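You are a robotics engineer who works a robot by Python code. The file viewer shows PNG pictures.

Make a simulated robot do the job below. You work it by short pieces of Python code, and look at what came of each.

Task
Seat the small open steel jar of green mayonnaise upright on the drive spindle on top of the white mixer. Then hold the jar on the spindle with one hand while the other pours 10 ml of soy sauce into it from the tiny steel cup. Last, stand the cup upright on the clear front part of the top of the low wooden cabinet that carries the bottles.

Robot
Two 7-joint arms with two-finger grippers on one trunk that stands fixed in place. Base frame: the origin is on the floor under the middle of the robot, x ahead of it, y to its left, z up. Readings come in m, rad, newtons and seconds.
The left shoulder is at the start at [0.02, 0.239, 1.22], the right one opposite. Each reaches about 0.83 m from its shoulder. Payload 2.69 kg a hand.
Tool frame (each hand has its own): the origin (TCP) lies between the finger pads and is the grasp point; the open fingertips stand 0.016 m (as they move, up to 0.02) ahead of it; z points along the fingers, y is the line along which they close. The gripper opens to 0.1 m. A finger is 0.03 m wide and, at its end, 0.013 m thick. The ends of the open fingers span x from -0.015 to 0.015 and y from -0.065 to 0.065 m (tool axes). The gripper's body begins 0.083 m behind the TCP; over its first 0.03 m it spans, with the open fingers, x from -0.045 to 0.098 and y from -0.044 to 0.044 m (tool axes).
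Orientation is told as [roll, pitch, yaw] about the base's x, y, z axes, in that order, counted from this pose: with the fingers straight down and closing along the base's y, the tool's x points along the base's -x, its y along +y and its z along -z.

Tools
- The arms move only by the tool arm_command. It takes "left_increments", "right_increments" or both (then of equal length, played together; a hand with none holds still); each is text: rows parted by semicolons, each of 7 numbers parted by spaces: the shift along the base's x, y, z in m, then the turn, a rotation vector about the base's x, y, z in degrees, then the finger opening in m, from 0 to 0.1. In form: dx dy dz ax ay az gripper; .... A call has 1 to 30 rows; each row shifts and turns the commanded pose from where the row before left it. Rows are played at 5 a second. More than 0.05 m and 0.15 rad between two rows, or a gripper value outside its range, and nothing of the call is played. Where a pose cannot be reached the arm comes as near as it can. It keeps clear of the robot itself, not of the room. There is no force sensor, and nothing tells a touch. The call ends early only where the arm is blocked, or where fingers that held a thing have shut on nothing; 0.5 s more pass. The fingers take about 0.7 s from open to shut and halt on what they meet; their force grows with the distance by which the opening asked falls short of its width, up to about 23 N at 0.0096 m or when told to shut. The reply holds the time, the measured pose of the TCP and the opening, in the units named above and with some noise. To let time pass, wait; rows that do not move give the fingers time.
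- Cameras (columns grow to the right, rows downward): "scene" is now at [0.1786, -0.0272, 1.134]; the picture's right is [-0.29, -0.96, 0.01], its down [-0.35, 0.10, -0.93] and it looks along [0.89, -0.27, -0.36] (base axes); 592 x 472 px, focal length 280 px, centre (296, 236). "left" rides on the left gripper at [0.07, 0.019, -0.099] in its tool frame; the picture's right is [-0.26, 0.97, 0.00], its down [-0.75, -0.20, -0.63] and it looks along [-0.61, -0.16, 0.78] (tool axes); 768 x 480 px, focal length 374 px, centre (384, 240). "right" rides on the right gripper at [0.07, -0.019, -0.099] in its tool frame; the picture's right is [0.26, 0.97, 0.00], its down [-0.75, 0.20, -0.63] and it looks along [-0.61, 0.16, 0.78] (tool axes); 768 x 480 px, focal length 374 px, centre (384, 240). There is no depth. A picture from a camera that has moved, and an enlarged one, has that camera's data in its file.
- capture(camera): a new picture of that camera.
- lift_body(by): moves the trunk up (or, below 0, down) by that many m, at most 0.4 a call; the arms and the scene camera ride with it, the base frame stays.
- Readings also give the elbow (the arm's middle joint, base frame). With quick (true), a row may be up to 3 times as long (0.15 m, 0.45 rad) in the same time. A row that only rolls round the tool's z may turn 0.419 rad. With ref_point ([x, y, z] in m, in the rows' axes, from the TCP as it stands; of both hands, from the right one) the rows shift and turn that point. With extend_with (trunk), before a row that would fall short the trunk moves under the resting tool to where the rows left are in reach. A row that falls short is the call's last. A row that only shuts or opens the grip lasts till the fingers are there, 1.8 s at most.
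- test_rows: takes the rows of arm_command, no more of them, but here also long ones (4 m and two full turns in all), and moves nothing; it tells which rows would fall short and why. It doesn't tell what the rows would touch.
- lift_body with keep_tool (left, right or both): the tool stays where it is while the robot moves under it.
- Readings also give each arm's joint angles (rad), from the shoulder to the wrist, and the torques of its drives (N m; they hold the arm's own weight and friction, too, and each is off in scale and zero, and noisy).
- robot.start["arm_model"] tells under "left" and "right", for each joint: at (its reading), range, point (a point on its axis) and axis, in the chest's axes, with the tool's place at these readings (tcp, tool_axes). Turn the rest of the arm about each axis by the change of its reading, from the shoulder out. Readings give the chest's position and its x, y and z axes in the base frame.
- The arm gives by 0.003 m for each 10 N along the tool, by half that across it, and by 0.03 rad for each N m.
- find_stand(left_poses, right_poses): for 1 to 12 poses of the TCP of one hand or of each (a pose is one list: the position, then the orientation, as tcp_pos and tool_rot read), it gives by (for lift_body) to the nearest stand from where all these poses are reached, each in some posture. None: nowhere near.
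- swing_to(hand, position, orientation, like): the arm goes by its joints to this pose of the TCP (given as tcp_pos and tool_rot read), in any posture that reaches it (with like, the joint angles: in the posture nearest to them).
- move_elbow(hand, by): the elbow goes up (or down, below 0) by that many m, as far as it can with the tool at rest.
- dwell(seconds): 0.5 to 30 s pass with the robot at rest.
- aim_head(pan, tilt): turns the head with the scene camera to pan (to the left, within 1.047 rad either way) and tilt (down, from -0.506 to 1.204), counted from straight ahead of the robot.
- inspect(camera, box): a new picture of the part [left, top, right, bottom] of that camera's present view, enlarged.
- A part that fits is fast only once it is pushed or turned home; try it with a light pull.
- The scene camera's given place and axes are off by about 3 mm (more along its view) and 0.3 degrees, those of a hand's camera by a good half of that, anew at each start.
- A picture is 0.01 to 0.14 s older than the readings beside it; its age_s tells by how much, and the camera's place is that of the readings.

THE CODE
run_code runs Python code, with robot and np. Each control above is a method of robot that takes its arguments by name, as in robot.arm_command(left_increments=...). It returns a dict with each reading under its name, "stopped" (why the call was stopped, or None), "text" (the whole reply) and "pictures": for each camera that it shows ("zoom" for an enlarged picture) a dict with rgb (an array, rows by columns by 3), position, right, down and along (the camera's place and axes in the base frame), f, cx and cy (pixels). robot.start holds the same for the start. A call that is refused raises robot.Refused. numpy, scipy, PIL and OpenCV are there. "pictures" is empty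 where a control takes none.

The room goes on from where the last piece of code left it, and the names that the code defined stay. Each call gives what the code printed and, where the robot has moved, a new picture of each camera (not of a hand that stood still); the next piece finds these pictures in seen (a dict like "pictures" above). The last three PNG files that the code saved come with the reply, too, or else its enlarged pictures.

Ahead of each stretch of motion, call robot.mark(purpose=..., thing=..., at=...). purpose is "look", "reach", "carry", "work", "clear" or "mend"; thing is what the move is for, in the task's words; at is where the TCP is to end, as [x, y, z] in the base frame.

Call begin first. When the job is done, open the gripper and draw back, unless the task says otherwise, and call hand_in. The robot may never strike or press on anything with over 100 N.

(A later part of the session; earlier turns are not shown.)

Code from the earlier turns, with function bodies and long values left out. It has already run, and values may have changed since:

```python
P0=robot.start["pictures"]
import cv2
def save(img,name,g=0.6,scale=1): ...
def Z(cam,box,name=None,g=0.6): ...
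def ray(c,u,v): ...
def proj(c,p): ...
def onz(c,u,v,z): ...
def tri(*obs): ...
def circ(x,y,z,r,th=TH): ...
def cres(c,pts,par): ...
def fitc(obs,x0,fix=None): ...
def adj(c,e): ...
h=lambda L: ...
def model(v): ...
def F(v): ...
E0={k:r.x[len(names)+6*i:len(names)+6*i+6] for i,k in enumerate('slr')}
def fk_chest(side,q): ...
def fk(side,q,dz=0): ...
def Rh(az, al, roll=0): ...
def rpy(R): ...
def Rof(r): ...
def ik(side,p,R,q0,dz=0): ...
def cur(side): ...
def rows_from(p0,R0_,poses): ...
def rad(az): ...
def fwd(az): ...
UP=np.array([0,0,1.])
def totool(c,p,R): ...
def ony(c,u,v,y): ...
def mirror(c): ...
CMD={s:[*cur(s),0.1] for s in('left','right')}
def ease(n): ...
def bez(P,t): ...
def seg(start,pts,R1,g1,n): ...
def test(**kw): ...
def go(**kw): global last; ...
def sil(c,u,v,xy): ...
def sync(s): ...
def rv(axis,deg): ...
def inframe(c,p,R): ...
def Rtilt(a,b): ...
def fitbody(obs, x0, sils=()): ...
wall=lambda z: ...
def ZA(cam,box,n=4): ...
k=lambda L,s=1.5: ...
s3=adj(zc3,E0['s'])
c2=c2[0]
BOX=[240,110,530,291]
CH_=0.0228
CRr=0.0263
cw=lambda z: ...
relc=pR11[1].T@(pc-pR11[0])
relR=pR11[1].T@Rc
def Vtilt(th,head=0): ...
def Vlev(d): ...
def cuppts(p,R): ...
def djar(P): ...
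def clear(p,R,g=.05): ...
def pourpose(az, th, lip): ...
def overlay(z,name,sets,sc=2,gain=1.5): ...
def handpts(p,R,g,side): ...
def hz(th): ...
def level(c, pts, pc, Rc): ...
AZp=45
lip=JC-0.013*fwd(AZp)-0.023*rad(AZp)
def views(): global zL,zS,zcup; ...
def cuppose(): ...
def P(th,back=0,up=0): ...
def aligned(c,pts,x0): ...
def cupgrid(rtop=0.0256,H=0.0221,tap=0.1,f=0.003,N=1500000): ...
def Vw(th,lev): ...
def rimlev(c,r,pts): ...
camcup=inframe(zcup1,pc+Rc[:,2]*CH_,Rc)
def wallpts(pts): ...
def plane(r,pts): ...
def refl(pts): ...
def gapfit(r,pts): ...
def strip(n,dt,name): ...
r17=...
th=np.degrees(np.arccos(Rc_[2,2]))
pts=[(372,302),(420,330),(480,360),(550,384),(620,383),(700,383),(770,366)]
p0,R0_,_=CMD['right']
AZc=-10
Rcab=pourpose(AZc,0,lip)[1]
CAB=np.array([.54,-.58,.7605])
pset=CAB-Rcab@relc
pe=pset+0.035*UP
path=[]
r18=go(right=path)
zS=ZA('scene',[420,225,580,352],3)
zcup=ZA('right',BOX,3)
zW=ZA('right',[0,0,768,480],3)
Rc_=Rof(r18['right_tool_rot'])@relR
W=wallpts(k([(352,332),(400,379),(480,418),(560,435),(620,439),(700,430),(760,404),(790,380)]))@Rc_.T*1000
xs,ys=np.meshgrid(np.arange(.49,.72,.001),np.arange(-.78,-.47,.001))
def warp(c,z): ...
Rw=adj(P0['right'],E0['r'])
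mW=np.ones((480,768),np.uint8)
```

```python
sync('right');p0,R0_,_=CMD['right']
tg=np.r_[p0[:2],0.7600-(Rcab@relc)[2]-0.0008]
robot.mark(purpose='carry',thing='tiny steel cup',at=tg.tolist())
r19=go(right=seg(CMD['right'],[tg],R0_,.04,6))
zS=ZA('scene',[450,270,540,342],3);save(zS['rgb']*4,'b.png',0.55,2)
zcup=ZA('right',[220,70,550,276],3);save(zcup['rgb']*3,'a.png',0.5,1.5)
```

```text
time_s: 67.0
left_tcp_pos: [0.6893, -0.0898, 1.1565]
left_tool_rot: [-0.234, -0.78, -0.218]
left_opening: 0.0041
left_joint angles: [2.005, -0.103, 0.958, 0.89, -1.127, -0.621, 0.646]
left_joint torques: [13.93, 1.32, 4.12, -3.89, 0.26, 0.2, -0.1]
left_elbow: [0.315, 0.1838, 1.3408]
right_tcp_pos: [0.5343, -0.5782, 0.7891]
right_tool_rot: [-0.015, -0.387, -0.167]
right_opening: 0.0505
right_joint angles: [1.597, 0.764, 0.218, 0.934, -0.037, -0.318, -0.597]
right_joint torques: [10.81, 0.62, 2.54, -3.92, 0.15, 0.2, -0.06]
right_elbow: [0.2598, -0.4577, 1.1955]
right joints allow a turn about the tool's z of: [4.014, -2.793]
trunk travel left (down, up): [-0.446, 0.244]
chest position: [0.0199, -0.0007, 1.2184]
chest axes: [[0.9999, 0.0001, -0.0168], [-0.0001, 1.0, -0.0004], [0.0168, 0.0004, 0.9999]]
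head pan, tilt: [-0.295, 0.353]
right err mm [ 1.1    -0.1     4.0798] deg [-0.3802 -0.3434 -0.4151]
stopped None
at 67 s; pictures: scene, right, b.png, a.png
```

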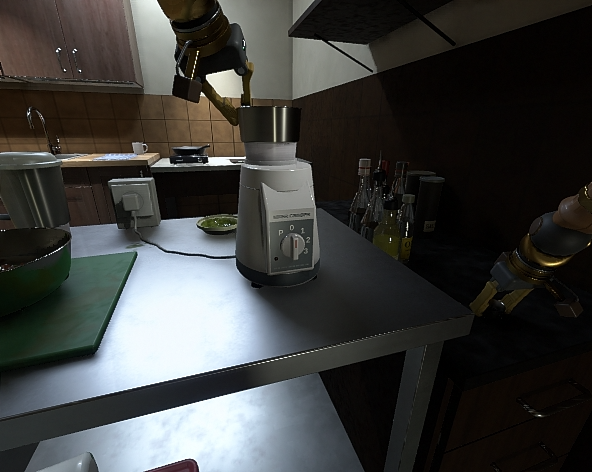

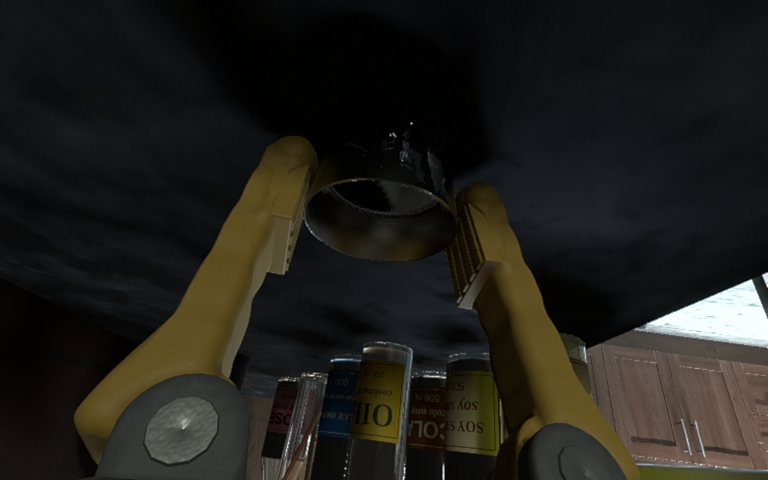

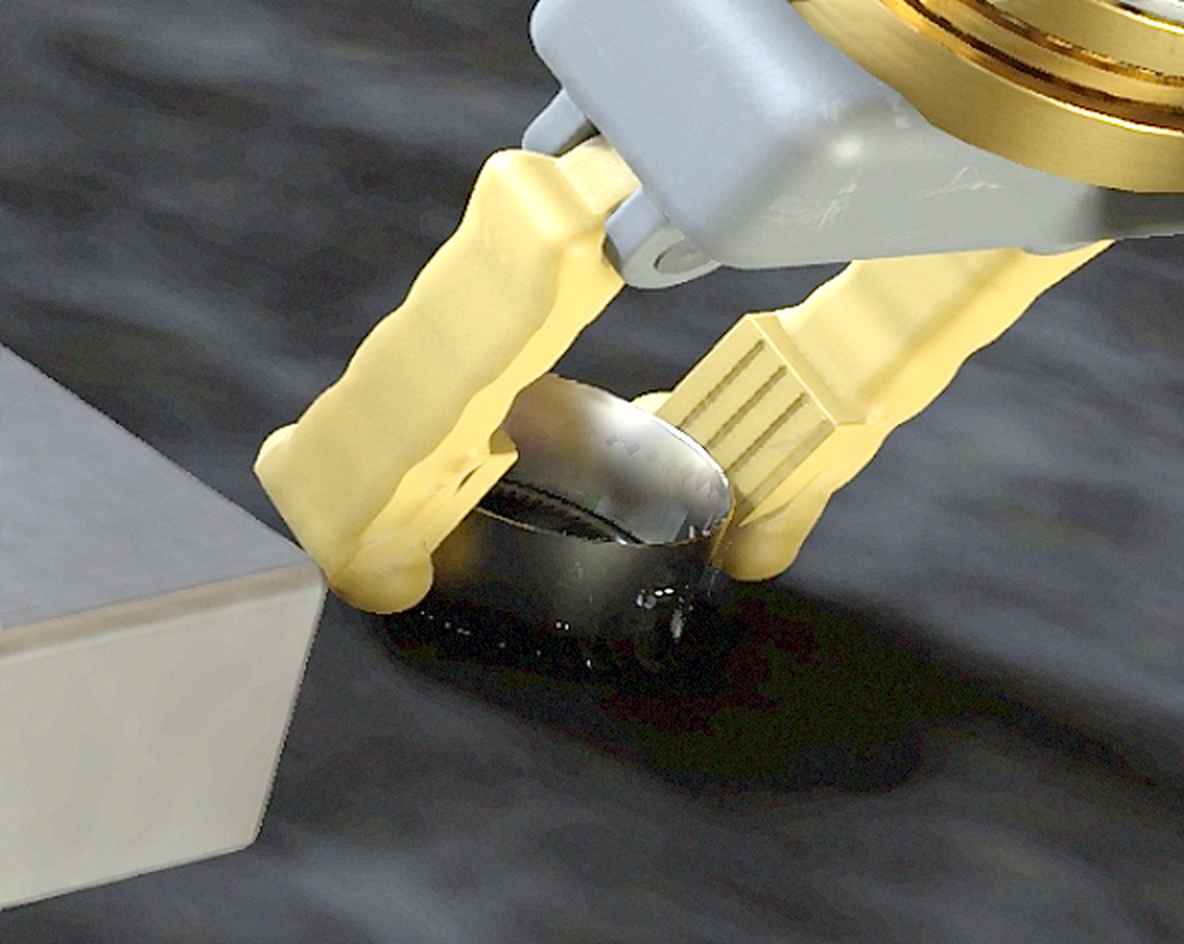

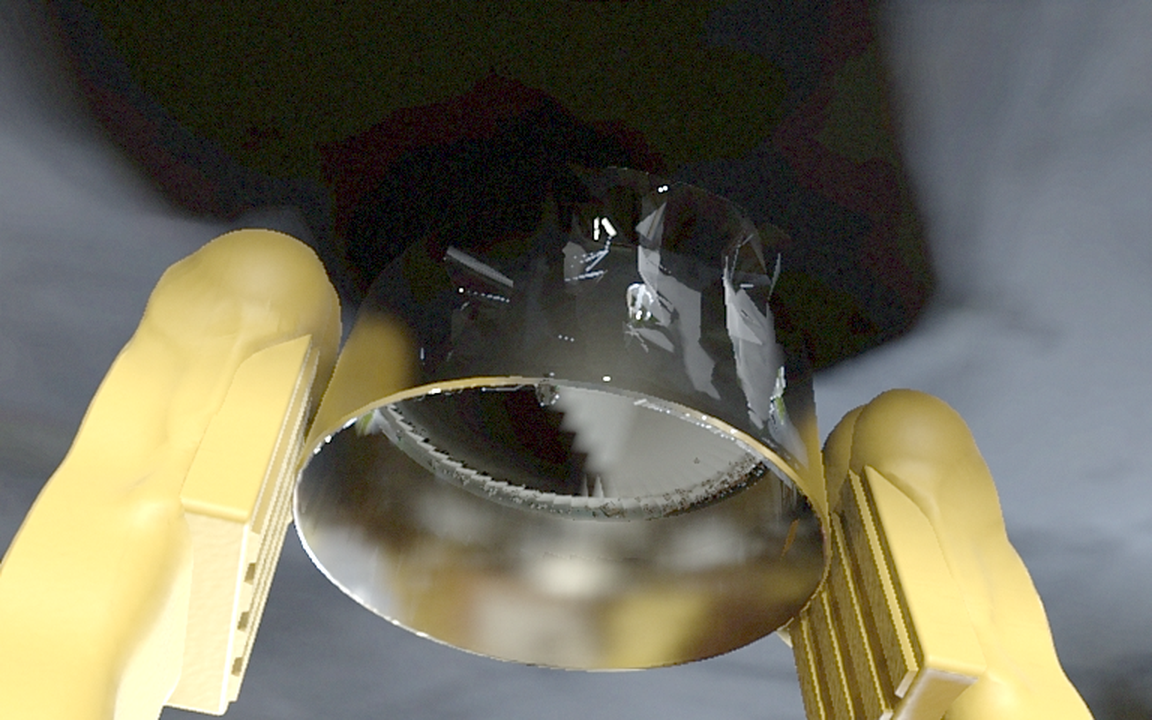

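```python
pr,Rr,_=CMD['right'];pl,Rl,_=CMD['left']
pr1=pr+.0035*UP;pl1=pl+.0025*UP
R_=[(pr1,Rr,.04),(pr1,Rr,.056),(pr1,Rr,.072),(pr1,Rr,.074),(pr1,Rr,.074)]
L_=[(pl1,Rl,0.0),(pl1,Rl,.014),(pl1,Rl,.026),(pl1,Rl,.026),(pl1,Rl,.026)]
R_+=seg(R_[-1],[pr1+.08*UP,pr1+.13*UP-.04*fwd(AZc)],Rr,.074,11)
L_+=seg(L_[-1],[pl1+.06*UP,pl1+.09*UP,pl1+.09*UP+[-.09,.06,0]],Rl,.026,11)
t=test(left=L_,right=R_);print(t)
if t.startswith('every'):
    robot.mark(purpose='clear',thing='tiny steel cup and steel jar',at=R_[-1][0].tolist())
    r20=go(left=L_,right=R_)
    zS=ZA('scene',[450,270,540,342],3);save(zS['rgb']*4,'b.png',0.55,1.5)
    zc2=Z('scene',[215,95,325,185]);save(zc2['rgb'],'c.png',0.6,2)
    zc3=ZA('scene',[215,160,475,340],2);save(zc3['rgb']*1.5,'a.png',0.55,2)
```

```text
every row is in reach
time_s: 72.0
left_tcp_pos: [0.5997, -0.0298, 1.2456]
left_tool_rot: [-0.223, -0.776, -0.226]
left_opening: 0.0263
left_joint angles: [2.377, 0.168, 0.948, 1.45, -1.192, -0.628, 0.885]
left_joint torques: [13.56, 2.04, 4.73, -5.42, -0.33, 0.5, -0.1]
left_elbow: [0.2541, 0.2693, 1.4407]
right_tcp_pos: [0.4942, -0.5709, 0.92]
right_tool_rot: [-0.014, -0.384, -0.168]
right_opening: 0.0723
right_joint angles: [2.229, 0.763, -0.202, 1.44, -0.138, -0.271, -0.496]
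right_joint torques: [11.92, -7.32, 3.55, -5.36, 0.16, 0.53, 0.01]
right_elbow: [0.219, -0.4636, 1.3341]
left joints allow a turn about the tool's z of: [3.84, -3.316]
right joints allow a turn about the tool's z of: [4.363, -3.142]
trunk travel left (down, up): [-0.446, 0.244]
chest position: [0.0204, -0.0012, 1.2187]
chest axes: [[0.9999, 0.0, -0.0173], [0.0, 1.0, 0.0001], [0.0173, -0.0001, 0.9999]]
head pan, tilt: [-0.295, 0.353]
left err mm [-0.3 -0.4 -0.3] deg [ 0.2665 -0.1195  0.0516]
right err mm [0.3923 0.2541 1.4798] deg [-0.2999 -0.1824 -0.4506]
stopped None
at 72 s; pictures: scene, right, left, b.png, c.png, a.png
```

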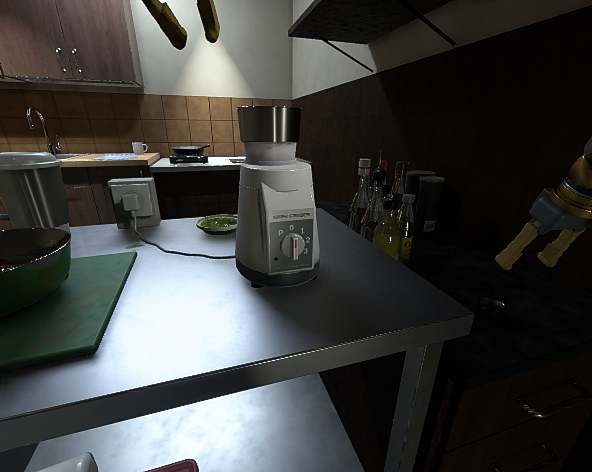

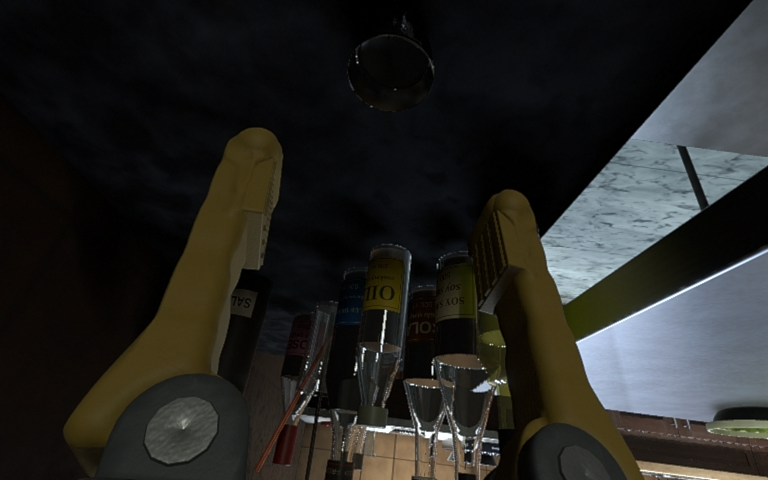

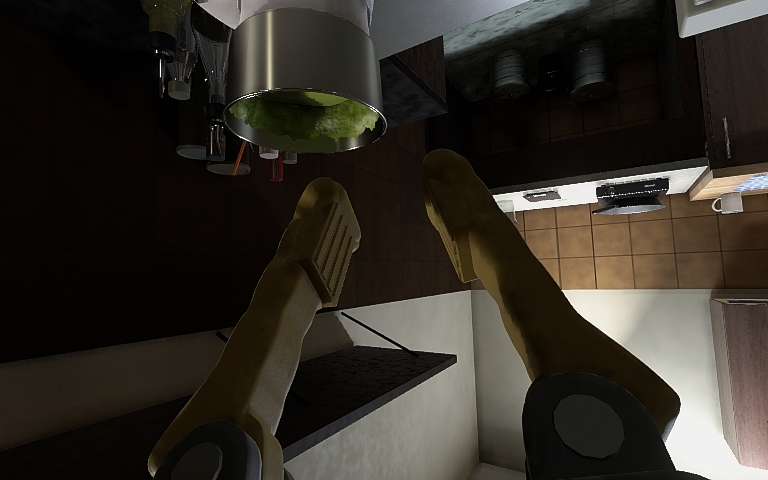

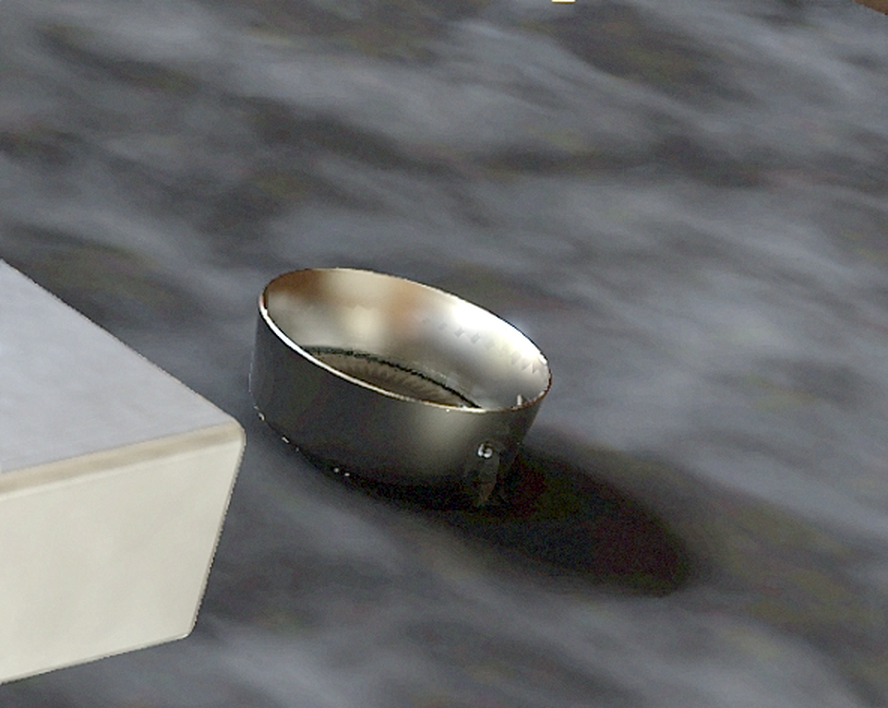

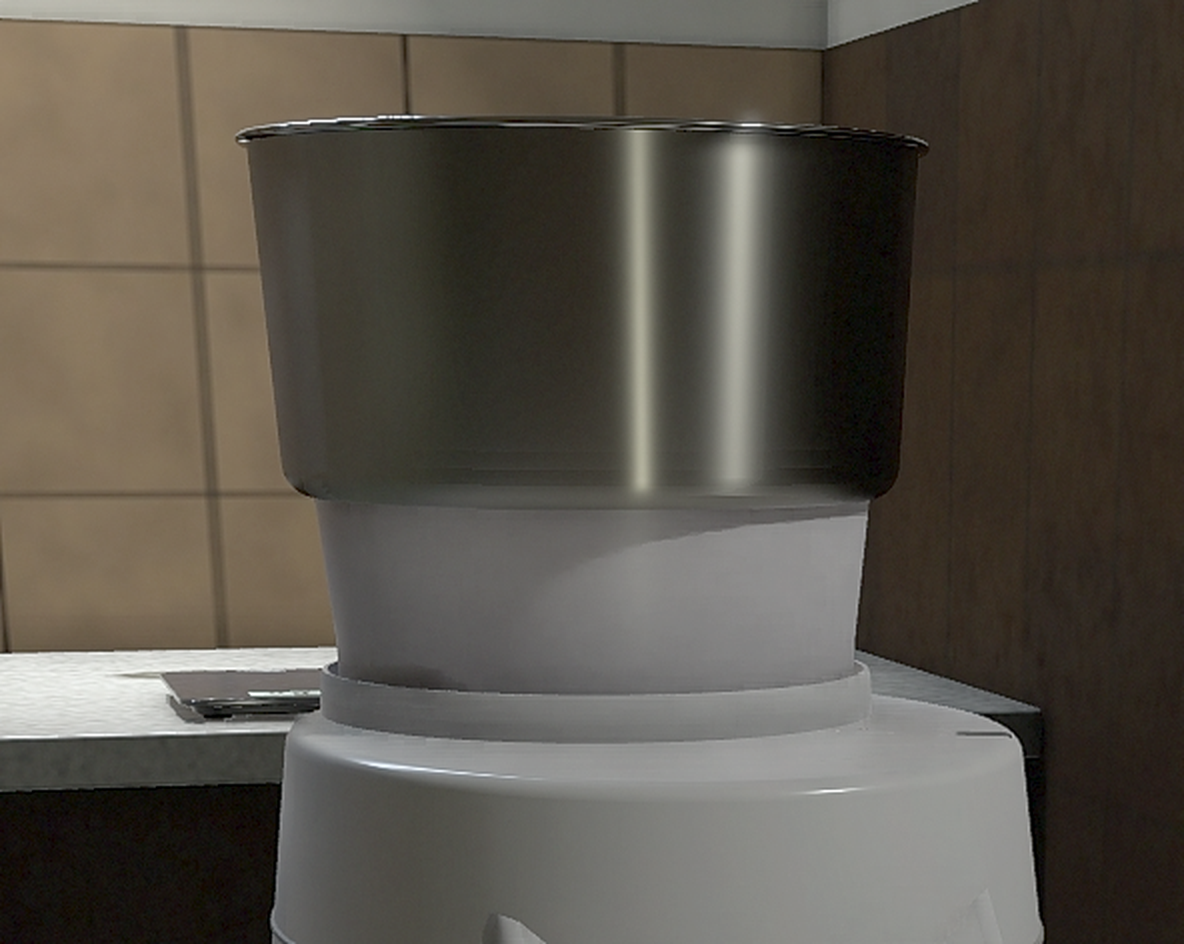

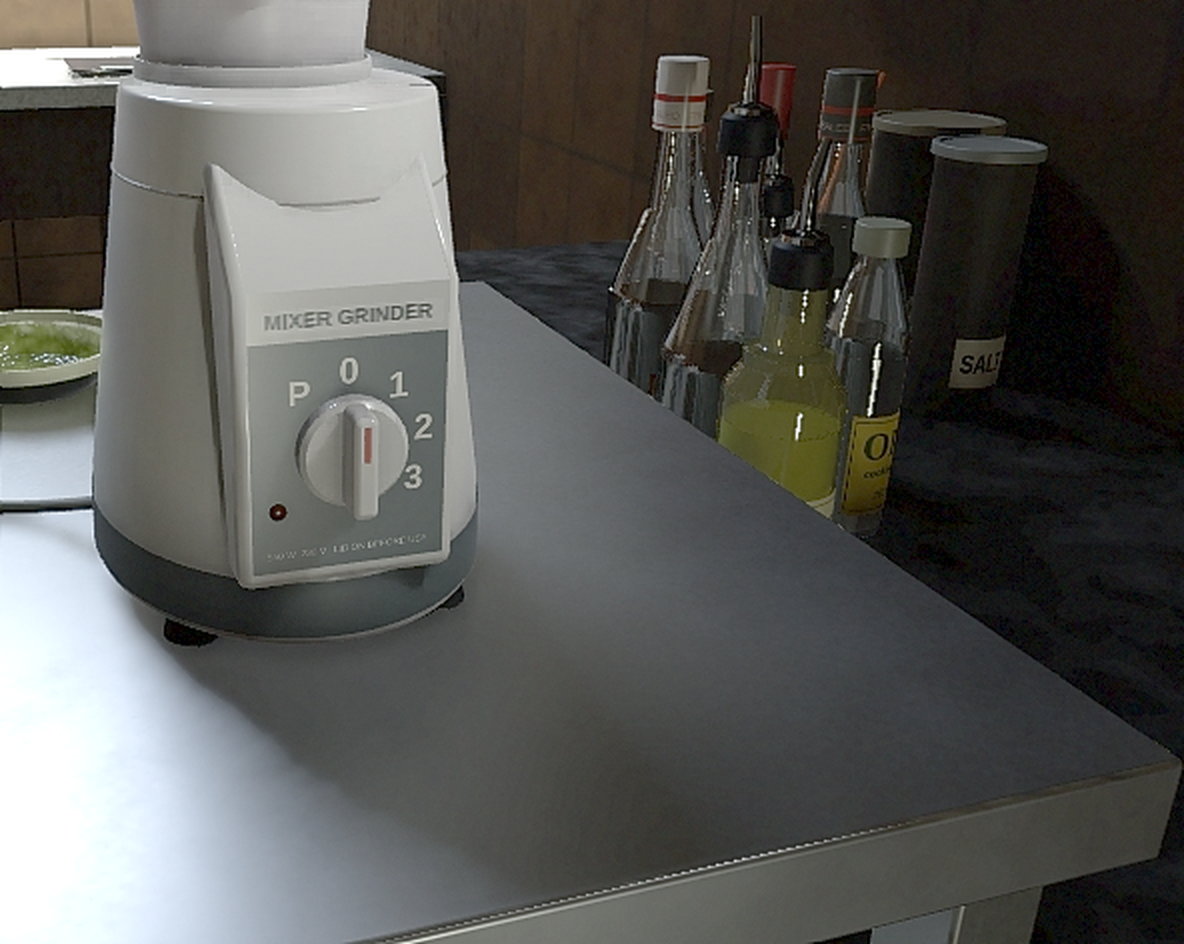

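```python
zf=ZA('right',[300,0,484,115],6);save(zf['rgb']*5,'a.png',0.55,1.5)
sS=adj(zS,E0['s'])
f,e=fitc([(sS,k([(257,303),(553,378),(330,266),(490,412),(440,291),(340,376),(420,402),(510,328),(283,342)]))],[.54,-.58,.785,CRr],{3:CRr});print(f,e)
print(level(sS,k([(320,345),(380,356),(430,376),(470,400)]),f[:3]-CH_*UP,np.eye(3)))
print(level(s3,h([(400,552),(480,543),(570,555),(650,583)]),fitc([(s3,h([(341,531),(717,565),(580,624),(420,601),(650,500),(400,479),(680,607)]))],c2,{3:CRr})[0][:3]-CH_*UP,np.eye(3)))
```

```text
[ 0.5331 -0.5668  0.7925  0.0263] [ 0.   0.3  0.1 -0.  -0.2 -0.1 -0.4 -0.4  0.2]
[-18.6583 -18.7711 -19.1375 -19.4406]
[-11.2323 -11.4219 -11.691  -11.4565]
at 72 s; pictures: a.png
```

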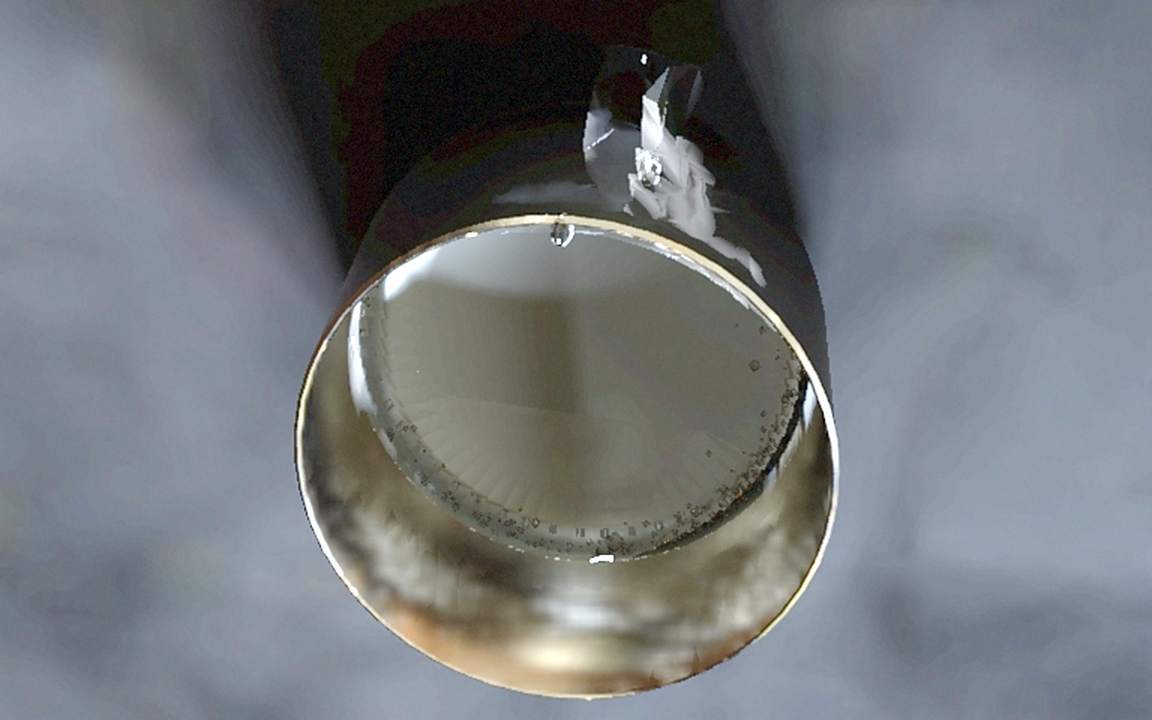

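Request:
hand_in()

```text
Handed in.
```

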